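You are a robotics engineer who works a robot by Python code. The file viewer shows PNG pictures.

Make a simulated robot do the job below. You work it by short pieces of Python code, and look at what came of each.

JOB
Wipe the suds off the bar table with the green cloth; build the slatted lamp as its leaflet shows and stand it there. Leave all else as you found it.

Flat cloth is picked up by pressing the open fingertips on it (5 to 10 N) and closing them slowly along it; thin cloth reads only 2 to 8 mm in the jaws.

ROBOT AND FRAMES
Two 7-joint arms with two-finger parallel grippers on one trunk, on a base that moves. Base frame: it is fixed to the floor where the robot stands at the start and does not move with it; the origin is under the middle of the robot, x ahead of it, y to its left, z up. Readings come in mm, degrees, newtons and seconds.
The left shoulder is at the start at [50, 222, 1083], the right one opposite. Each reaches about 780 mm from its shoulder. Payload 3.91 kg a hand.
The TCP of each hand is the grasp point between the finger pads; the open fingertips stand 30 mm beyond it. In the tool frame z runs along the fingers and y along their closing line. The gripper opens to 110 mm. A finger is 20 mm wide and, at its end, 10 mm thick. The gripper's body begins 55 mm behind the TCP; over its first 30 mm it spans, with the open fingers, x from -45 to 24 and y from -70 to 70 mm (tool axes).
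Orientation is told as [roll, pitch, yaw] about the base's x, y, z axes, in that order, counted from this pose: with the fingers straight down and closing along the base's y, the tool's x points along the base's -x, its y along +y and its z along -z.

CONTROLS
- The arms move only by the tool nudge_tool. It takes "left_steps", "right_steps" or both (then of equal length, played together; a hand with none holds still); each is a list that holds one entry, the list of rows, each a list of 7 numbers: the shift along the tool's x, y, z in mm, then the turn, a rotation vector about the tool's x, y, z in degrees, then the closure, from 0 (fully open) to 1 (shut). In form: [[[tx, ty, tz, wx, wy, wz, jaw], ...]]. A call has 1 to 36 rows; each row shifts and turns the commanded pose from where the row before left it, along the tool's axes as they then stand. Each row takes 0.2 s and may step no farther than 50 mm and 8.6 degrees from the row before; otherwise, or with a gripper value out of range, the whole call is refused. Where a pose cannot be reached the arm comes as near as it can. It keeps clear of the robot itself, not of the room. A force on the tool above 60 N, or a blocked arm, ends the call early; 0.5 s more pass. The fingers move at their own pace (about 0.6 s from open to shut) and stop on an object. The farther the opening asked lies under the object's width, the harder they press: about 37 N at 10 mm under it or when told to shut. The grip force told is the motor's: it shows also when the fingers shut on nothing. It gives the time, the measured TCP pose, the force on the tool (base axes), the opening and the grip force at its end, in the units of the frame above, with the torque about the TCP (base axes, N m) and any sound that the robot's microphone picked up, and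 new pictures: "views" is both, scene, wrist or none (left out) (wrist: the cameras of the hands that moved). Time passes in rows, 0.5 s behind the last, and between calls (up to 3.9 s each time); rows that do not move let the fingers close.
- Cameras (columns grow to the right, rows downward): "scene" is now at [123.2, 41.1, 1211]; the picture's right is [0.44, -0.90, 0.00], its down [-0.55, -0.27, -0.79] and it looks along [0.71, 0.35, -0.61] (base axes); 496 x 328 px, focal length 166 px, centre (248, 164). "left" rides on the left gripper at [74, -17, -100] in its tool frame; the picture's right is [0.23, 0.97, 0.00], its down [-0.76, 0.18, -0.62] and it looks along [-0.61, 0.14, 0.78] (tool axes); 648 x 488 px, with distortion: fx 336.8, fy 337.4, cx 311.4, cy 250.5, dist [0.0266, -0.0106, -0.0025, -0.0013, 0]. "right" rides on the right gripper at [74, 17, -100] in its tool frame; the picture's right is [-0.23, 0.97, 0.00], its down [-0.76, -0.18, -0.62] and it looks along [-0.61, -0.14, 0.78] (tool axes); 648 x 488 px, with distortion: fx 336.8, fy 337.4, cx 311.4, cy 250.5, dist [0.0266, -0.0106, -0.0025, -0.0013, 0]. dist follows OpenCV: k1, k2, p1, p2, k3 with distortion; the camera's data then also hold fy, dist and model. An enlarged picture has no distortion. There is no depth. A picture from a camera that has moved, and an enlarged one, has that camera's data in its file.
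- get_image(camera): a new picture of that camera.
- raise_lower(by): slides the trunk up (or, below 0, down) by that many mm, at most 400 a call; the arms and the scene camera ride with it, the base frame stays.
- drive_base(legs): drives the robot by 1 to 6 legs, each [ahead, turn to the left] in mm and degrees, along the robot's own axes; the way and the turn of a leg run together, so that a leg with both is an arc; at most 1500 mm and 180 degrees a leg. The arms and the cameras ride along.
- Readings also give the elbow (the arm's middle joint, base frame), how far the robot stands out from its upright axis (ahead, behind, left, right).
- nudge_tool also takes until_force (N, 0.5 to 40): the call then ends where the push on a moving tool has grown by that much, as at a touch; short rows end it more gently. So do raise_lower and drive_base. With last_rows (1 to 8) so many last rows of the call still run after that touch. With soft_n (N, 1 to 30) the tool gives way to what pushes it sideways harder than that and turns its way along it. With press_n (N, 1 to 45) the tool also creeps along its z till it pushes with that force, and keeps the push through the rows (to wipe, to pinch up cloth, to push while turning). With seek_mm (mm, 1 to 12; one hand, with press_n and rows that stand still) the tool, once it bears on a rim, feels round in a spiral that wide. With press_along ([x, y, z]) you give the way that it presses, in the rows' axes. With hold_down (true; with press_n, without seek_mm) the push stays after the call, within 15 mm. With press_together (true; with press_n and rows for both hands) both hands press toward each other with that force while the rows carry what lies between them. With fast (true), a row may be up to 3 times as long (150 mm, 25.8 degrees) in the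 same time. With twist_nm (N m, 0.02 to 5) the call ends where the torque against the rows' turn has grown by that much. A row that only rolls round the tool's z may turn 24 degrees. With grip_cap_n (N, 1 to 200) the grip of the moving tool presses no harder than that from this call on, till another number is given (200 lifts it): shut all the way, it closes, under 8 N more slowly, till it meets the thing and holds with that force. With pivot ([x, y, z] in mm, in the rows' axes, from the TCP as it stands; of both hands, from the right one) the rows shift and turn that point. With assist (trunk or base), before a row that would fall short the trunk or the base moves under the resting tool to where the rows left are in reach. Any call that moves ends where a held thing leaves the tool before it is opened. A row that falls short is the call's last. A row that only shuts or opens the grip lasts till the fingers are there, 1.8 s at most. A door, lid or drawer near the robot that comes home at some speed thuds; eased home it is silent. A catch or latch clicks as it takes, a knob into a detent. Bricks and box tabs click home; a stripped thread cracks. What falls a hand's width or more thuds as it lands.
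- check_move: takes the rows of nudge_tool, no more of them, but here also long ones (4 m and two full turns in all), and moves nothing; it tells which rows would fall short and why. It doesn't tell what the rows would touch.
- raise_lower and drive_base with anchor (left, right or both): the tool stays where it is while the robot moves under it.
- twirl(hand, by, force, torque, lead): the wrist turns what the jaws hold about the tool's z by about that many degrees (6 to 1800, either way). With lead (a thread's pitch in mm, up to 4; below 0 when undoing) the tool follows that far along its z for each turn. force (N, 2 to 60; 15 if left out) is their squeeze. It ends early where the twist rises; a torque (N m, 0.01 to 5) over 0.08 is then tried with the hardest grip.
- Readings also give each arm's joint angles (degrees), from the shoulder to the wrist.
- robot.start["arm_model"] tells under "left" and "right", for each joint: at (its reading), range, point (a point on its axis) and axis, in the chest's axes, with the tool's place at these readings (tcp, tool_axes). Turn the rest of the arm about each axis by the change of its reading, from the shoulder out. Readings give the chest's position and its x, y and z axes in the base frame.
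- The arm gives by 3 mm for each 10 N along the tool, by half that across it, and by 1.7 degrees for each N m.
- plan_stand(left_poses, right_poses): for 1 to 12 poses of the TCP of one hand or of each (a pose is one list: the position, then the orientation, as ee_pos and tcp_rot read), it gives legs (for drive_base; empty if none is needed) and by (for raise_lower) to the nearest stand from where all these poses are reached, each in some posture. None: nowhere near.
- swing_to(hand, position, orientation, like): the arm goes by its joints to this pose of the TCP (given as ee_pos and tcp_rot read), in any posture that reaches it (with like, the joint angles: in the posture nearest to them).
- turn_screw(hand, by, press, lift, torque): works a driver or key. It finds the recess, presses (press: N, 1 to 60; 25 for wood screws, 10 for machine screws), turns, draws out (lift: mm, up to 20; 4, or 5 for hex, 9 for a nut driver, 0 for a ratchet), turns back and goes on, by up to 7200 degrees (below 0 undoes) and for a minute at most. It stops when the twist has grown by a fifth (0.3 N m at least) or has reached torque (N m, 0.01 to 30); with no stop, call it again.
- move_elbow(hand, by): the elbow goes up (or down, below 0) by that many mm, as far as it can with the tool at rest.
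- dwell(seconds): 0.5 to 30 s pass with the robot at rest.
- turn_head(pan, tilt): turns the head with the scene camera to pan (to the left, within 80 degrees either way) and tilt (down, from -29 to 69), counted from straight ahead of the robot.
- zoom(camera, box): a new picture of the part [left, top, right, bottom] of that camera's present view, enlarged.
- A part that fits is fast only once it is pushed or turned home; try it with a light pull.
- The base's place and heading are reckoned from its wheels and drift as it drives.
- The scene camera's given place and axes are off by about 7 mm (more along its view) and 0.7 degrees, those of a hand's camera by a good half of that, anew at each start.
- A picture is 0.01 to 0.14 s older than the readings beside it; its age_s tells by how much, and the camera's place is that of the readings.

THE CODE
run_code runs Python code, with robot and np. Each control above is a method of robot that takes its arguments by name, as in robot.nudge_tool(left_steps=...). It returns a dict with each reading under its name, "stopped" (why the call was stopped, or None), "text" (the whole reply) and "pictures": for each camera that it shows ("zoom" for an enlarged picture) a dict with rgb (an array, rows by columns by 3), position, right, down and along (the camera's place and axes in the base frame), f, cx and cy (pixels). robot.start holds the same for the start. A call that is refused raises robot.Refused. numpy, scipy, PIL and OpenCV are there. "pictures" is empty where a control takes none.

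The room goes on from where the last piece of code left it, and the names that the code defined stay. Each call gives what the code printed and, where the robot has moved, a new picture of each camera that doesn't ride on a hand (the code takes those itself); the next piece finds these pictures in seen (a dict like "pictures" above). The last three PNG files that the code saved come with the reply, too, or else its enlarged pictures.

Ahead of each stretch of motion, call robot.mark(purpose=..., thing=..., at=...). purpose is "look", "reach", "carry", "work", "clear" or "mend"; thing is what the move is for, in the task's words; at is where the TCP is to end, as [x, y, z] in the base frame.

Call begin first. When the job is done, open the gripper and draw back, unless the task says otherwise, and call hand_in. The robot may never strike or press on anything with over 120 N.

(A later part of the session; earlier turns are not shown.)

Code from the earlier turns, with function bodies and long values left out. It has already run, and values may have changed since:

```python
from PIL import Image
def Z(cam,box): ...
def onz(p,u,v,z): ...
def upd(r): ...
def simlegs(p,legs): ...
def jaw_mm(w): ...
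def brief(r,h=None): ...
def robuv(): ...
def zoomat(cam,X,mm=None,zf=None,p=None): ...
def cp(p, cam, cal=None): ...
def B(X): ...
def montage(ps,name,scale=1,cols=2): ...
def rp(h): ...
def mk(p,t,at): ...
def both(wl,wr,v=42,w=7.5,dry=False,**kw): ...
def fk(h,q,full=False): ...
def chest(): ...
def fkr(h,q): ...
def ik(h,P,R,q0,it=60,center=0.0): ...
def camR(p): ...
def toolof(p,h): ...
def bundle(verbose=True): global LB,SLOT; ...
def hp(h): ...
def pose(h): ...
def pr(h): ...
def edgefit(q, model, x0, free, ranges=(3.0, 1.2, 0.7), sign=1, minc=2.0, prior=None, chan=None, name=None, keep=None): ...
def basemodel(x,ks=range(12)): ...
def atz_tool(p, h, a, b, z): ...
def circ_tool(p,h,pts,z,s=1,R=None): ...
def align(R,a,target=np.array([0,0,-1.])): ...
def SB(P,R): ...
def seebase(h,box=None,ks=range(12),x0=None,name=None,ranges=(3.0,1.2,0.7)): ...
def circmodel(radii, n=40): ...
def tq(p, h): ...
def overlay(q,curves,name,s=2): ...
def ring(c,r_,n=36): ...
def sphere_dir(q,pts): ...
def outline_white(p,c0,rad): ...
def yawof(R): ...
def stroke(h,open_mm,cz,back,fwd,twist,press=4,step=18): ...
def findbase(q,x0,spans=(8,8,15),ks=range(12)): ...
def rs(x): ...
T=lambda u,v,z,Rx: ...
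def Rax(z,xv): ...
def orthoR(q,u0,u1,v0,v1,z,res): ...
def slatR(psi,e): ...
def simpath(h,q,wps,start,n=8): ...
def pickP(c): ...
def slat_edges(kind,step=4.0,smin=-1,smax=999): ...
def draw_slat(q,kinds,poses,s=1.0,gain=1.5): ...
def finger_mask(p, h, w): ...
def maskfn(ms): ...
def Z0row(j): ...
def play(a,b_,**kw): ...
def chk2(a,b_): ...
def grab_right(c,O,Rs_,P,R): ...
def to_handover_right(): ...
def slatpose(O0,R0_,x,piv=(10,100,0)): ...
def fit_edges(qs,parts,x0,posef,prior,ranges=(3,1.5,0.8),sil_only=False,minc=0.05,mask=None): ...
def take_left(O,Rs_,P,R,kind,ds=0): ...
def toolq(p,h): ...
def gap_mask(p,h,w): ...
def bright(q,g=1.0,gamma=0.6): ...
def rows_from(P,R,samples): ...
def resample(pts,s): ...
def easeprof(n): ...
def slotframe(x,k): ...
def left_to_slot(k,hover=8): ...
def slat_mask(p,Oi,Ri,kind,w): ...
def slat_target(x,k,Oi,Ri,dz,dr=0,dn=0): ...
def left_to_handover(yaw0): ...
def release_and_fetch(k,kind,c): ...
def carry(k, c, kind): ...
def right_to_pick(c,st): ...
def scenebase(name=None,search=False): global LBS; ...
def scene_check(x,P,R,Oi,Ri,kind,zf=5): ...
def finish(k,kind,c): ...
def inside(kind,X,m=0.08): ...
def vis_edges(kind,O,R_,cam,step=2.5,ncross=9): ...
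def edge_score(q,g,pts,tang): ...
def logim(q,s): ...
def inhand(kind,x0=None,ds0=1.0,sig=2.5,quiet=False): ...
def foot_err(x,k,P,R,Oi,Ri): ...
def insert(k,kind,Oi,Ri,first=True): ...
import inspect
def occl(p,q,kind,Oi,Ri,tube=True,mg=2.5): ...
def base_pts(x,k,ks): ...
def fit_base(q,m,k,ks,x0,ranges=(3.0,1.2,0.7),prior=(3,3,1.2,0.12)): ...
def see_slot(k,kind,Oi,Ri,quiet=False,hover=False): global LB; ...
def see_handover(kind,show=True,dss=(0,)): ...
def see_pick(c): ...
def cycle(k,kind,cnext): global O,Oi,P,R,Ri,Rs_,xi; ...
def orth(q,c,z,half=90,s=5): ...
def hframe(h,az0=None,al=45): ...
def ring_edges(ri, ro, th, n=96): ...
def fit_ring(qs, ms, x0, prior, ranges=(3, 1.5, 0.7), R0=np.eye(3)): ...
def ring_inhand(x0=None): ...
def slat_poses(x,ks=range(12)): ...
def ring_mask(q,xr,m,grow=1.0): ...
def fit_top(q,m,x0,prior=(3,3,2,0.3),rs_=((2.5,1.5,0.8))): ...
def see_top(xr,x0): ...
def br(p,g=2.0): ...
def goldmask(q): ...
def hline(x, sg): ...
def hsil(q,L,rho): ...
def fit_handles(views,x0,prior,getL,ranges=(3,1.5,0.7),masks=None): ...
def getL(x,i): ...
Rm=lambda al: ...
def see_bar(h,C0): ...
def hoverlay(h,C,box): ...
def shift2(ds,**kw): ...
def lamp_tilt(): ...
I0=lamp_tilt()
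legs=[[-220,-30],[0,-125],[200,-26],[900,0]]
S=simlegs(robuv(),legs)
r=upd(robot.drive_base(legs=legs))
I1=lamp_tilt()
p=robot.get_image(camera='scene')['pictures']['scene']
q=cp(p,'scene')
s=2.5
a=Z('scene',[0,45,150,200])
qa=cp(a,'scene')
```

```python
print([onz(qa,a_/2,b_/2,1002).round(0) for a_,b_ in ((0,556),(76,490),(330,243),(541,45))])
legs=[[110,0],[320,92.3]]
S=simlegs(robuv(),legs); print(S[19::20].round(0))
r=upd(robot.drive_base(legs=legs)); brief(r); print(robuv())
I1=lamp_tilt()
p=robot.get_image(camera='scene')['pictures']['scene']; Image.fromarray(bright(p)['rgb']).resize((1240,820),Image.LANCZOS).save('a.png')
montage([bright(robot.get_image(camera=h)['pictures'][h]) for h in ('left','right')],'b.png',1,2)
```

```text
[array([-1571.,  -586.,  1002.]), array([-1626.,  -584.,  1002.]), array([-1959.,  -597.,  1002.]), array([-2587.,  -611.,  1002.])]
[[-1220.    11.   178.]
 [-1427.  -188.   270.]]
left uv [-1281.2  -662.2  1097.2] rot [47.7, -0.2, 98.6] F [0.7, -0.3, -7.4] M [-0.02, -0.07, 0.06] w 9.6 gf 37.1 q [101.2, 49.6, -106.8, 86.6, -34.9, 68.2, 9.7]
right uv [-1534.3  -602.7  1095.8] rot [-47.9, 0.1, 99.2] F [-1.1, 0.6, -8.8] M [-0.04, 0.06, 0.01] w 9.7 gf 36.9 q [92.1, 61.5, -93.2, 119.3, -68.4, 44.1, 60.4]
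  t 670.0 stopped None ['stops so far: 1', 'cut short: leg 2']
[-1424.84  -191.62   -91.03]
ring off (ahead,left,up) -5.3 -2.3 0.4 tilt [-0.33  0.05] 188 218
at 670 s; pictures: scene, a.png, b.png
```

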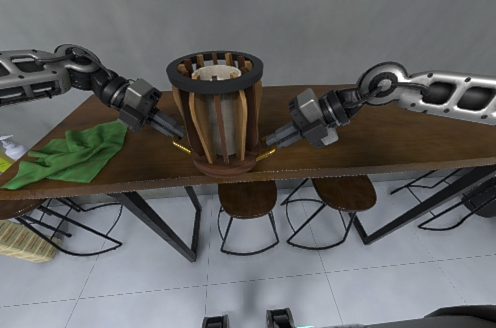

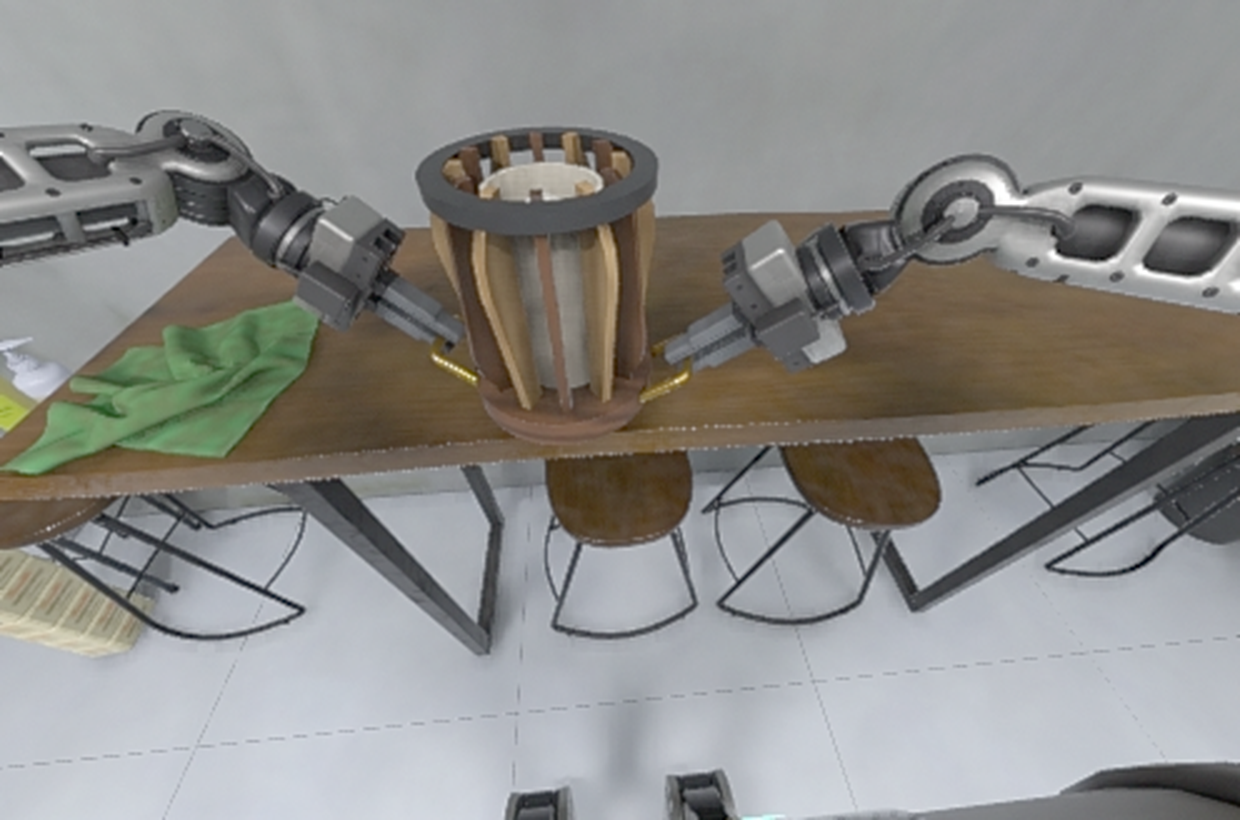

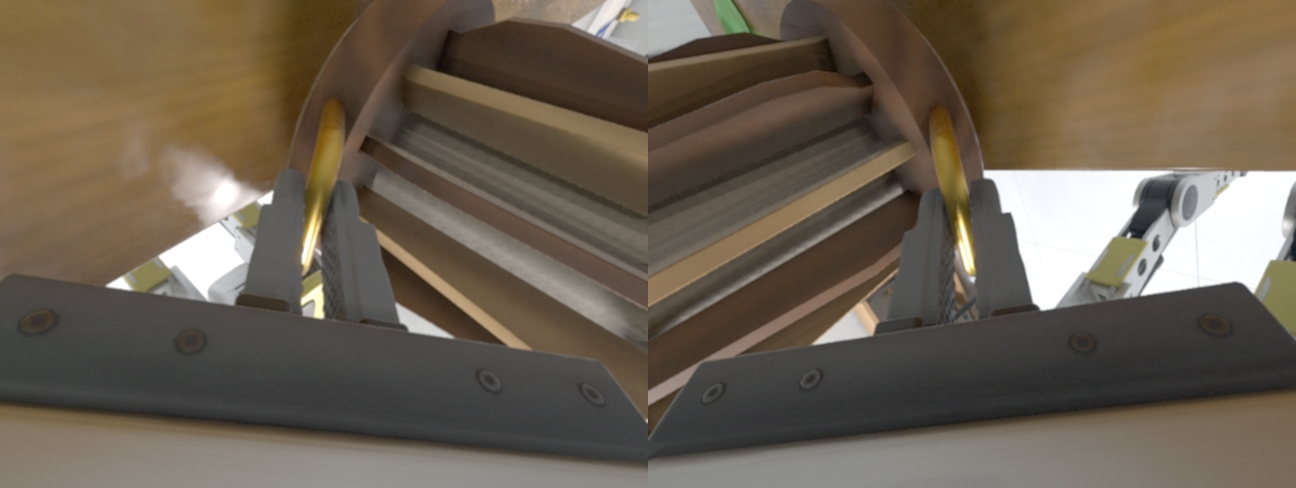

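```python
print(r['text'][-500:]); q=cp(p,'scene'); s=2.5
for nm,pts,z in (('front',[(130,475),(350,452),(700,428),(1000,407),(1230,393)],1002),('back',[(680,216),(860,210),(236,237)],1002),('cloth',[(320,322),(226,457)],1002),('stool',[(620,636),(800,622)],5),('seat',[(620,545)],640)):
    print(nm,[onz(q,a/s,b/s,z).round(0) for a,b in pts])
c=(hp('left')[0]+hp('right')[0])/2; print(c)
a=Z('scene',[100,110,260,216]); b=Z('scene',[230,90,400,202]); montage([br(a,1.8).resize((648,428)),br(b,1.8).resize((648,428)),br(Z('left',[120,110,300,245]),1.1)],'a.png',1,2)
```

```text
ment: [-0.04, 0.06, 0.01]
right_grip_width: 9.7
right_grip_force: 36.9
right_joint angles: [92.1, 61.5, -93.2, 119.3, -68.4, 44.1, 60.4]
right_elbow: [-1610.5, -1084.7, 1228.3]
trunk travel left (down, up): [-469.0, 14.0]
robot x, y, heading: [-1246.4, -716.5, -68.8]
stands out: [587.0, 293.0, 504.0, 537.0]
chest position: [-1246.4, -718.7, 1227.0]
chest axes: [[0.3648, -0.9311, -0.0008], [0.9311, 0.3648, 0.0003], [0.0, -0.0009, 1.0]]
head pan, tilt: [-5.1, 47.9]
stops so far: 1
cut short: leg 2
front [array([-983., -582., 1002.]), array([-1186.,  -588.,  1002.]), array([-1543.,  -583.,  1002.]), array([-1878.,  -578.,  1002.]), array([-2152.,  -571.,  1002.])]
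back [array([-1624., -1093.,  1002.]), array([-1972., -1082.,  1002.]), array([ -833., -1092.,  1002.])]
cloth [array([-1073.,  -818.,  1002.]), array([-1064.,  -595.,  1002.])]
stool [array([-1461.,  -629.,     5.]), array([-1995.,  -612.,     5.])]
seat [array([-1462.,  -623.,   640.])]
[-1408.63  -631.84  1095.77]
at 670 s; pictures: a.png
```

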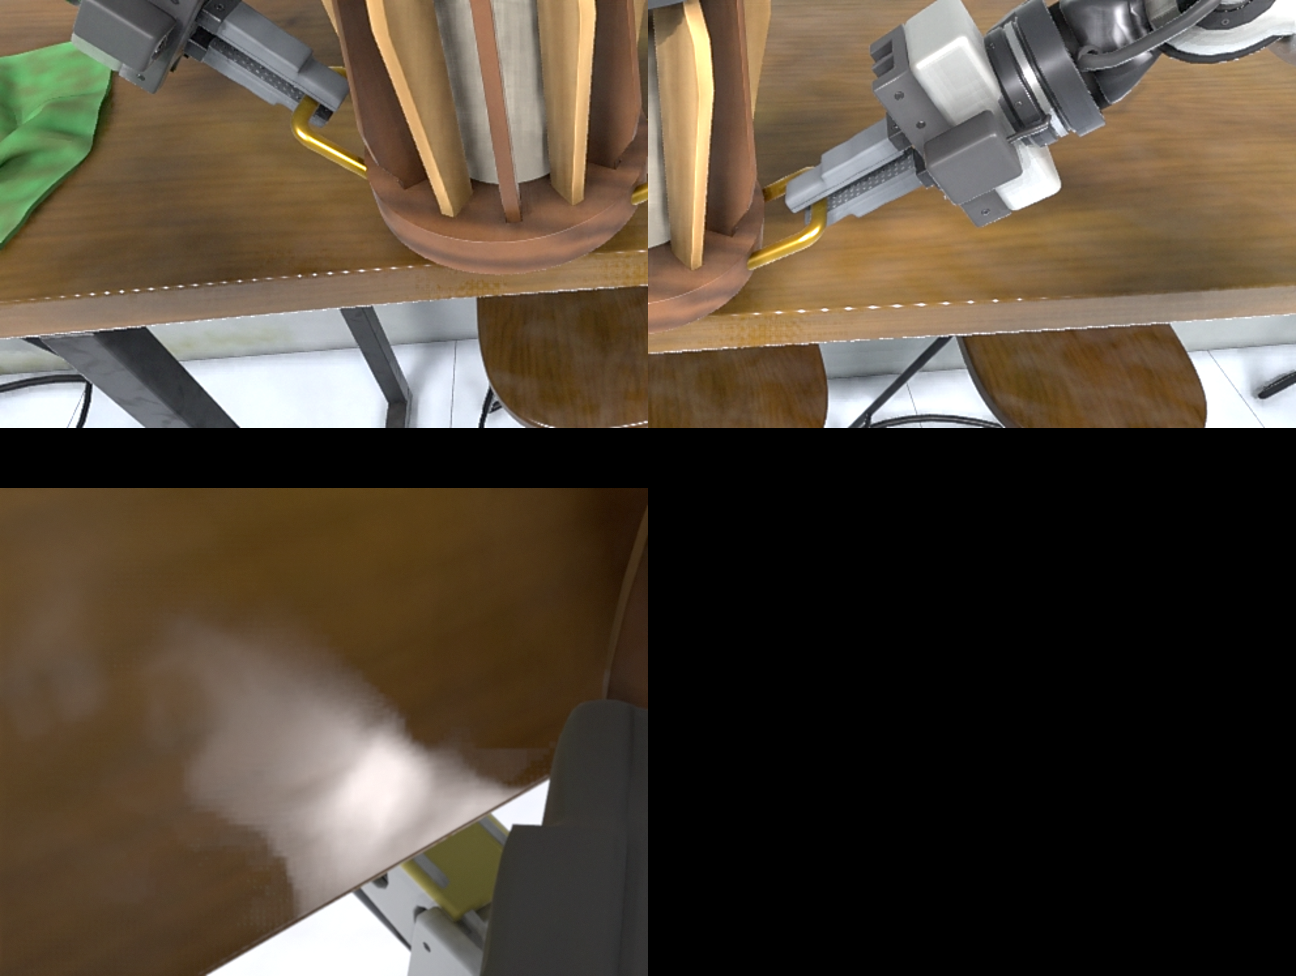

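```python
D=np.array([-22,-145,0.]); w_=np.array([1,2.5,4,5,5,5,4,2.5,1]); w_/=w_.sum()
dz=np.array([0,0,0,0,-2,-5,-7,-7,-4.]); ds=[D*a+[0,0,z] for a,z in zip(w_,dz)]
Rl=hp('left')[1]; Rr2=hp('right')[1]
allr=ds+[np.array([0,0,-3.])]*8
a=[[*map(float,Rl.T@d),0,0,0,1.0] for d in allr]; b_=[[*map(float,Rr2.T@d),0,0,0,1.0] for d in allr]
assert chk2(a,b_)
mk('carry','lamp to the bar table',hp('left')[0]+D+[0,0,-39])
r=shift2(ds); brief(r)
assert not r['stopped']
I1=lamp_tilt()
r=shift2([[0,0,-3],[0,0,-3]]+[[0,0,-2]]*10,until_force=6); brief(r); print([l for l in r['text'].split('\n') if 'sound' in l])
I2=lamp_tilt()
c=(hp('left')[0]+hp('right')[0])/2
montage([br(zoomat('scene',B(c+[0,0,50]),zf=2.8),1.5),bright(robot.get_image(camera='right')['pictures']['right'])],'a.png',1,2)
```

```text
17 left hand would fall short: row 8, 9 (row 8: joint 4 at its end (1 is at the shoulder); short by 6.0 mm and 0.0 degrees; no clear posture reaches the last pose from here; it does with the base 100.0 mm ahead and 0.0 to the left; it does with the tool turned by [-11.0, -23.0, 16.0] degrees about the base axes; with assist the robot looks for a place from which the rows are in reach)
Traceback (most recent call last):
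  File "code163", line 6, in <module>
    assert chk2(a,b_)
           ~~~~^^^^^^
AssertionError
at 670 s; pictures: scene
```

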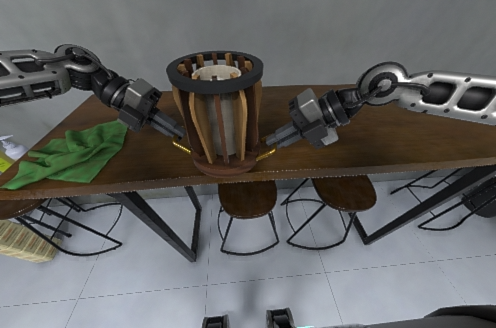

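```python
mk('carry','lamp to the bar table',hp('left')[0]+[-10,-160,-39])
r=upd(robot.drive_base(legs=[[60,0]])); brief(r); print(robuv())
assert not r['stopped']
D=np.array([-10,-100,0.]); w_=np.array([1,2.5,4,4.5,4,2.5,1]); w_/=w_.sum()
dz=np.array([0,0,-2,-5,-7,-7,-4.]); ds=[D*a+[0,0,z] for a,z in zip(w_,dz)]
Rl=hp('left')[1]; Rr2=hp('right')[1]
allr=ds+[np.array([0,0,-3.])]*8
a=[[*map(float,Rl.T@d),0,0,0,1.0] for d in allr]; b_=[[*map(float,Rr2.T@d),0,0,0,1.0] for d in allr]
assert chk2(a,b_)
r=shift2(ds); brief(r)
assert not r['stopped']
I1=lamp_tilt()
r=shift2([[0,0,-3],[0,0,-3]]+[[0,0,-2]]*10,until_force=6); brief(r); print([l for l in r['text'].split('\n') if 'sound' in l])
I2=lamp_tilt()
c=(hp('left')[0]+hp('right')[0])/2
montage([br(zoomat('scene',B(c+[0,0,50]),zf=2.8),1.5),bright(robot.get_image(camera='right')['pictures']['right'])],'a.png',1,2)
```

```text
left uv [-1282.6  -721.8  1095.7] rot [47.7, -0.2, 98.5] F [0.1, -0.9, -7.8] M [-0.02, -0.13, 0.08] w 9.6 gf 37.0 q [101.1, 49.6, -106.8, 86.6, -34.8, 68.2, 9.7]
right uv [-1535.   -661.7  1095.5] rot [-48.1, 0.1, 99.1] F [-0.5, -0.5, -8.1] M [-0.07, 0.07, -0.01] w 9.7 gf 36.8 q [92.1, 61.5, -93.3, 119.3, -68.4, 44.1, 60.5]
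  t 671.4 stopped None ['stops so far: 1']
[-1429.71  -254.01   -90.93]
left uv [-1291.6  -823.   1071.1] rot [47.8, -0.3, 98.2] F [-0.7, -0.5, -7.4] M [0.04, 0.01, -0.04] w 9.6 gf 37.4 q [92.2, 28.5, -103.0, 46.9, -32.0, 81.9, -2.5]
right uv [-1545.4  -760.8  1071.9] rot [-47.9, 0.1, 99.4] F [-0.1, -0.1, -8.1] M [-0.08, 0.12, 0.16] w 9.7 gf 36.8 q [85.8, 49.2, -89.3, 93.1, -60.1, 50.1, 43.0]
  t 673.4 stopped None ["left joints allow a turn about the tool's z of: [180.0, -190.0]", "right joints allow a turn about the tool's z of: [170.0, -220.0]", 'stops so far: 1']
ring off (ahead,left,up) -7.3 -1.9 0.6 tilt [-0.65  0.32] 187 233
left uv [-1292.8  -823.4  1061.9] rot [47.9, -0.2, 98.5] F [-0.9, -1.8, -4.5] M [0.02, 0.01, 0.06] w 9.6 gf 36.9 q [91.2, 28.2, -102.9, 46.3, -32.2, 81.3, -3.0]
right uv [-1546.6  -761.3  1061.6] rot [-48.3, 0.0, 99.0] F [-0.9, -1.0, -5.4] M [-0.04, -0.01, 0.03] w 9.7 gf 37.2 q [84.5, 49.3, -89.3, 92.9, -60.2, 48.9, 42.3]
  t 675.1 stopped stopped in row 6 (right hand): the force on the tool changed by as much as was asked; the commanded pose now lies on the row's line, as far along as the tool got ["left joints allow a turn about the tool's z of: [170.0, -190.0]", "right joints allow a turn about the tool's z of: [170.0, -220.0]", 'stops so far: 1', "stopped in row 6 (right hand): the force on the tool changed by as much as was asked; the commanded pose now lies on the row's line, as far along as the tool got"]
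[]
ring off (ahead,left,up) -5.6 -1.6 0.5 tilt [-0.24  0.11] 186 233
at 675 s; pictures: scene, a.png
```

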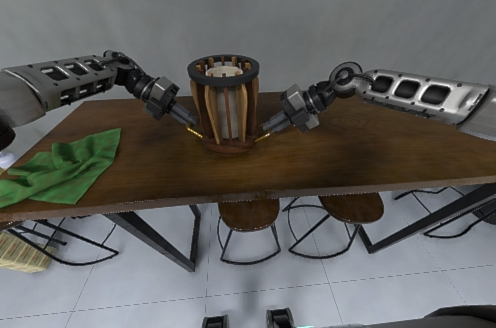

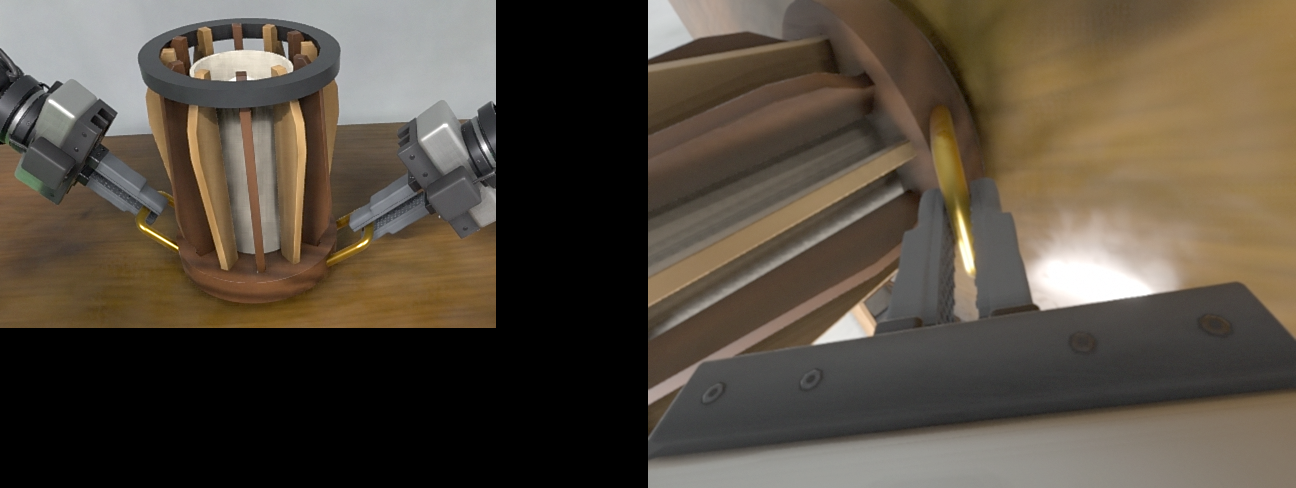

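```python
r=shift2([[0,0,-1.5],[0,0,0],[0,0,0]]); brief(r); print(r['left_mean force'],r['right_mean force'])
```

```text
left uv [-1292.7  -823.2  1061.9] rot [47.9, -0.2, 98.5] F [0.9, -3.2, -2.0] M [0.03, 0.01, 0.04] w 9.6 gf 37.3 q [91.2, 28.3, -102.8, 46.6, -32.2, 81.1, -2.9]
right uv [-1546.4  -761.3  1061.5] rot [-48.3, 0.1, 99.0] F [0.4, -3.0, -2.6] M [-0.03, 0.05, 0.06] w 9.7 gf 37.0 q [84.5, 49.4, -89.4, 93.0, -60.3, 48.9, 42.3]
  t 675.8 stopped None ["left joints allow a turn about the tool's z of: [170.0, -190.0]", "right joints allow a turn about the tool's z of: [170.0, -220.0]", 'stops so far: 1']
[0.17, -3.51, -3.5] [-0.09, -3.03, -2.9]
at 676 s; pictures: scene
```

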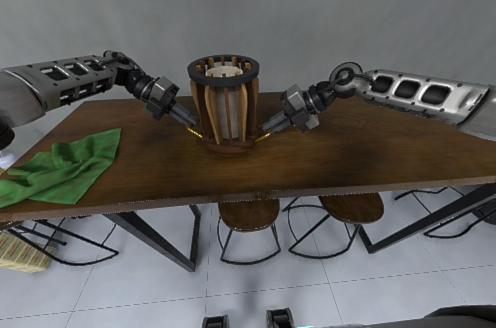

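```python
Pl,Rl=hp('left'); Pr,Rr2=hp('right'); JO2=jaw_mm(28); rows={}
for h,P,R in (('left',Pl,Rl),('right',Pr,Rr2)):
    P1=P-[0,0,1.2]; zt=R[:,2]
    S=[(P1,R,1),(P1,R,JO2),(P1,R,JO2),(P1-zt*8,R,JO2),(P1-zt*24,R,JO2),(P1-zt*48,R,jaw_mm(36)),(P1-zt*76+[0,10,0],R,jaw_mm(50)),(P1-zt*100+[0,36,0],R,jaw_mm(65)),(P1-zt*116+[0,70,0],R,jaw_mm(80)),(P1-zt*124+[0,100,0],R,jaw_mm(95)),(P1-zt*126+[0,115,0],R,0)]
    rows[h]=rows_from(P,R,S)
    if h=='left': end=S[-1][0]
assert chk2(rows['left'],rows['right'])
mk('clear','lamp',end)
r=play(rows['left'],rows['right']); brief(r); print([l for l in r['text'].split('\n') if 'sound' in l])
c=(Pl+Pr)/2
a=zoomat('scene',B(c+[0,0,55]),zf=3); br(a,1.5).resize((992,656),Image.LANCZOS).save('a.png')
montage([bright(robot.get_image(camera=h)['pictures'][h]) for h in ('left','right')],'b.png',1,2)
qS=cp(zoomat('scene',B(c+[0,0,150]),zf=5),'scene'); out=[]
for d in (-4,0,4,8):
  for s_ in (-4,0,4): out.append(fit_ring([qS],[None],np.r_[c+[s_,d,150],0,0,63.1,79.03,11.7],[8,8,6,4,4,.02,.02,.05],ranges=(5,3,1.5,0.7)))
out.sort(key=lambda a:-a[1]); print(out[0][0].round(2),out[0][1:3]); xr=out[0][0]; out[0][3][0].resize((992,656),Image.LANCZOS).save('c.png')
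```

```text
left uv [-1202.   -729.6  1144.2] rot [47.7, -0.2, 98.4] F [-0.1, 0.0, 0.0] M [-0.03, 0.01, -0.01] w 109.6 gf 0.1 q [105.2, 55.3, -104.4, 78.0, -33.7, 83.7, 6.1]
right uv [-1638.   -625.2  1145.9] rot [-48.1, 0.2, 98.8] F [-0.5, -1.0, 0.1] M [-0.01, 0.01, -0.01] w 109.9 gf 0.1 q [91.0, 81.0, -81.2, 120.8, -53.7, 60.6, 46.3]
  t 679.3 stopped None ["left joints allow a turn about the tool's z of: [190.0, -180.0]", "right joints allow a turn about the tool's z of: [130.0, -220.0]", 'stops so far: 1']
[]
[-1420.22  -784.8   1212.3     -0.21     0.1     63.1     79.03    11.75] (206, 227)
at 679 s; pictures: scene, a.png, b.png, c.png
```

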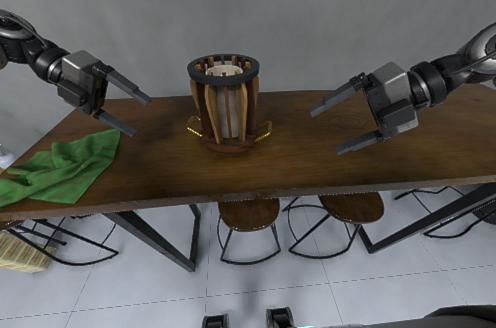

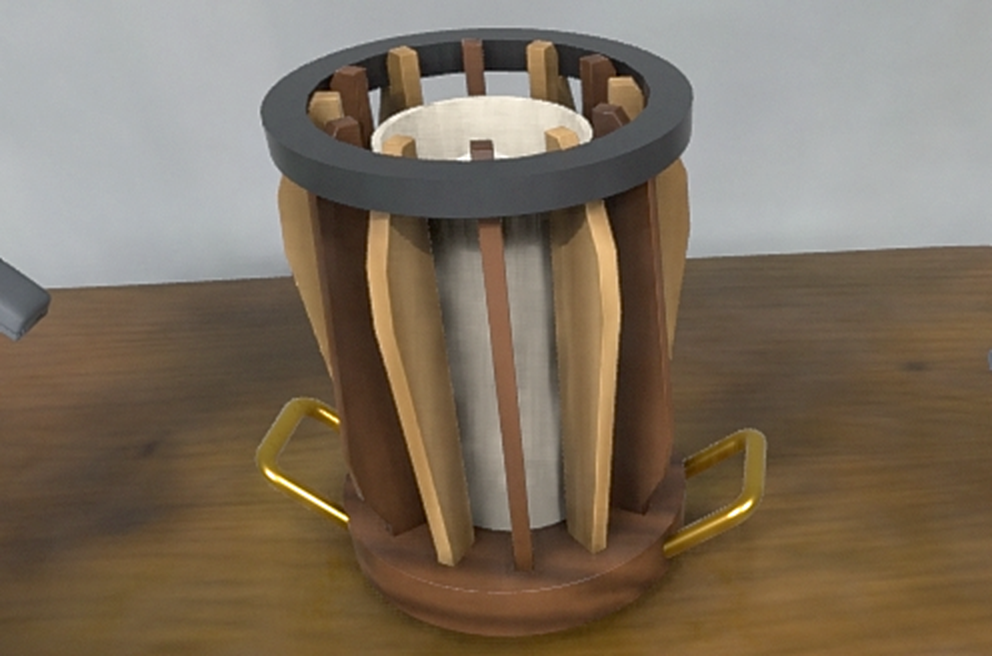

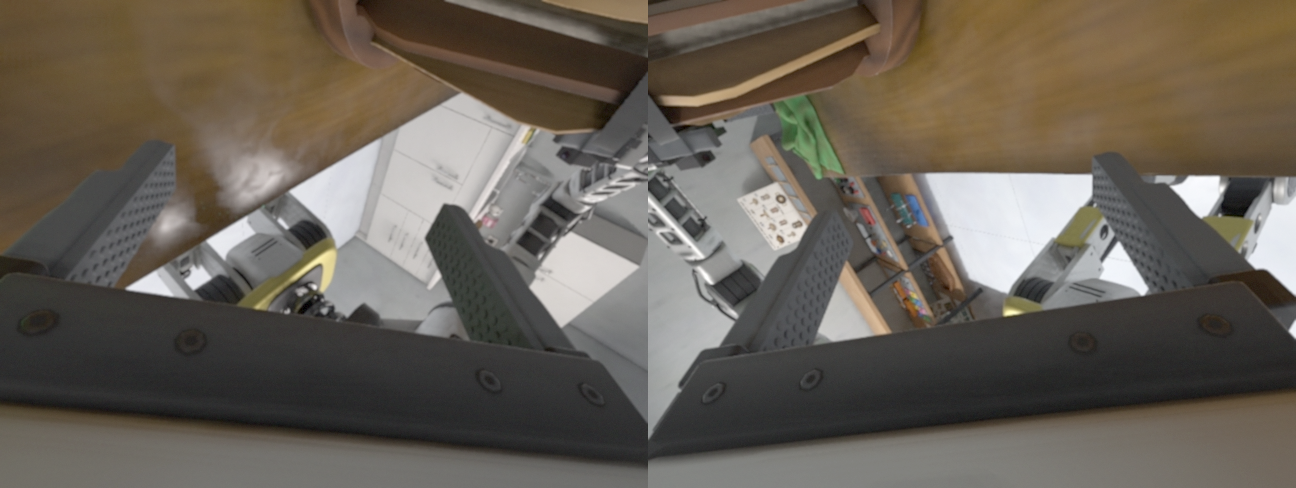

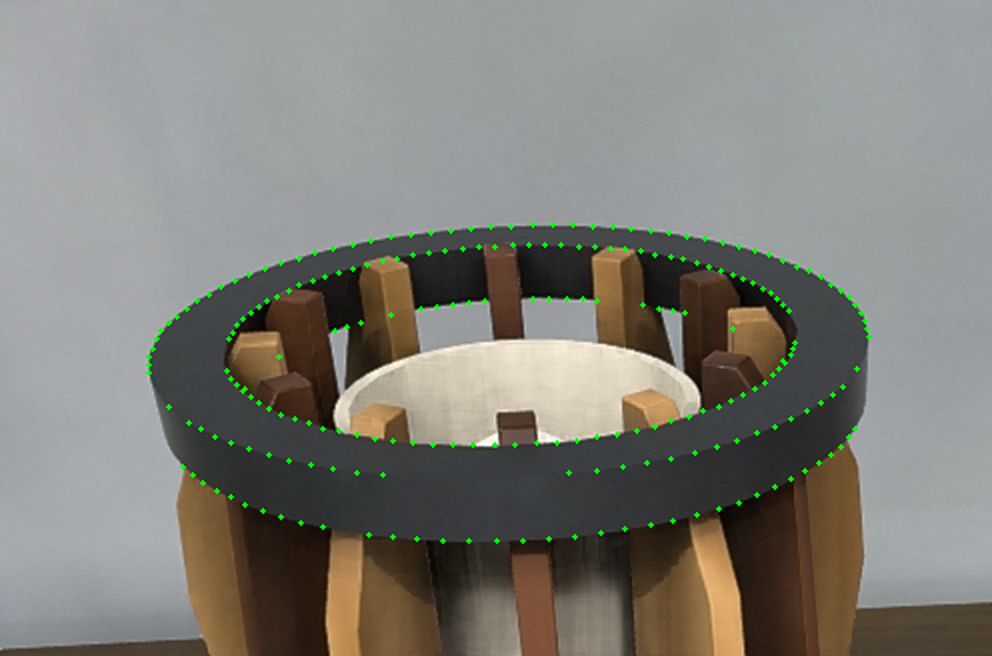

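```python
ps=[Z('scene',[0,90,190,225]),Z('scene',[110,85,300,220]),Z('scene',[230,80,420,215]),Z('scene',[330,80,496,205])]
montage([br(a,1.7).resize((648,460)) for a in ps],'a.png',1,2)
```

```text
at 679 s; pictures: a.png
```

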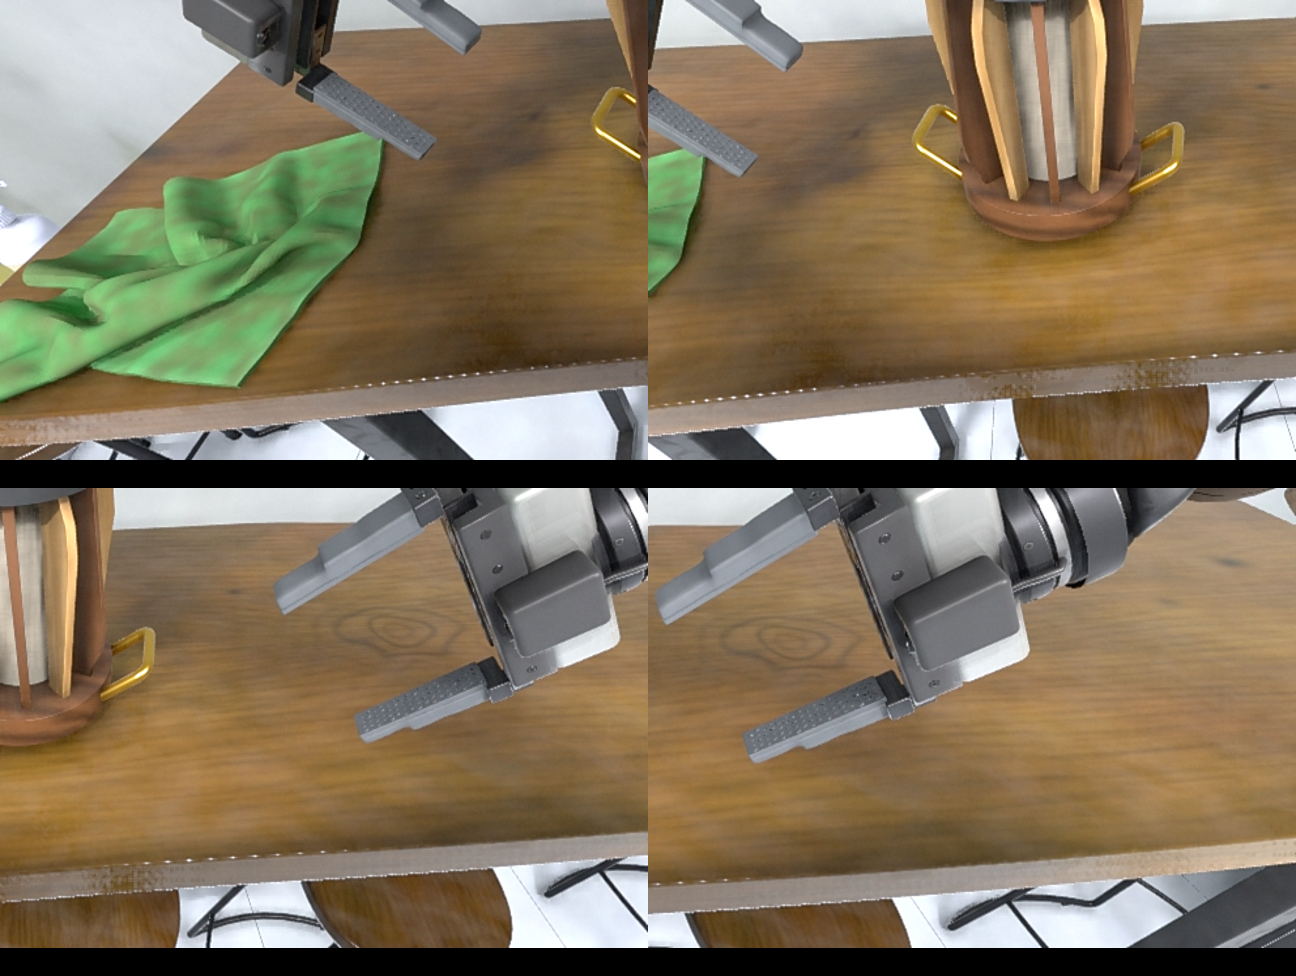

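Request:
hand_in()

```text
Handed in.
```

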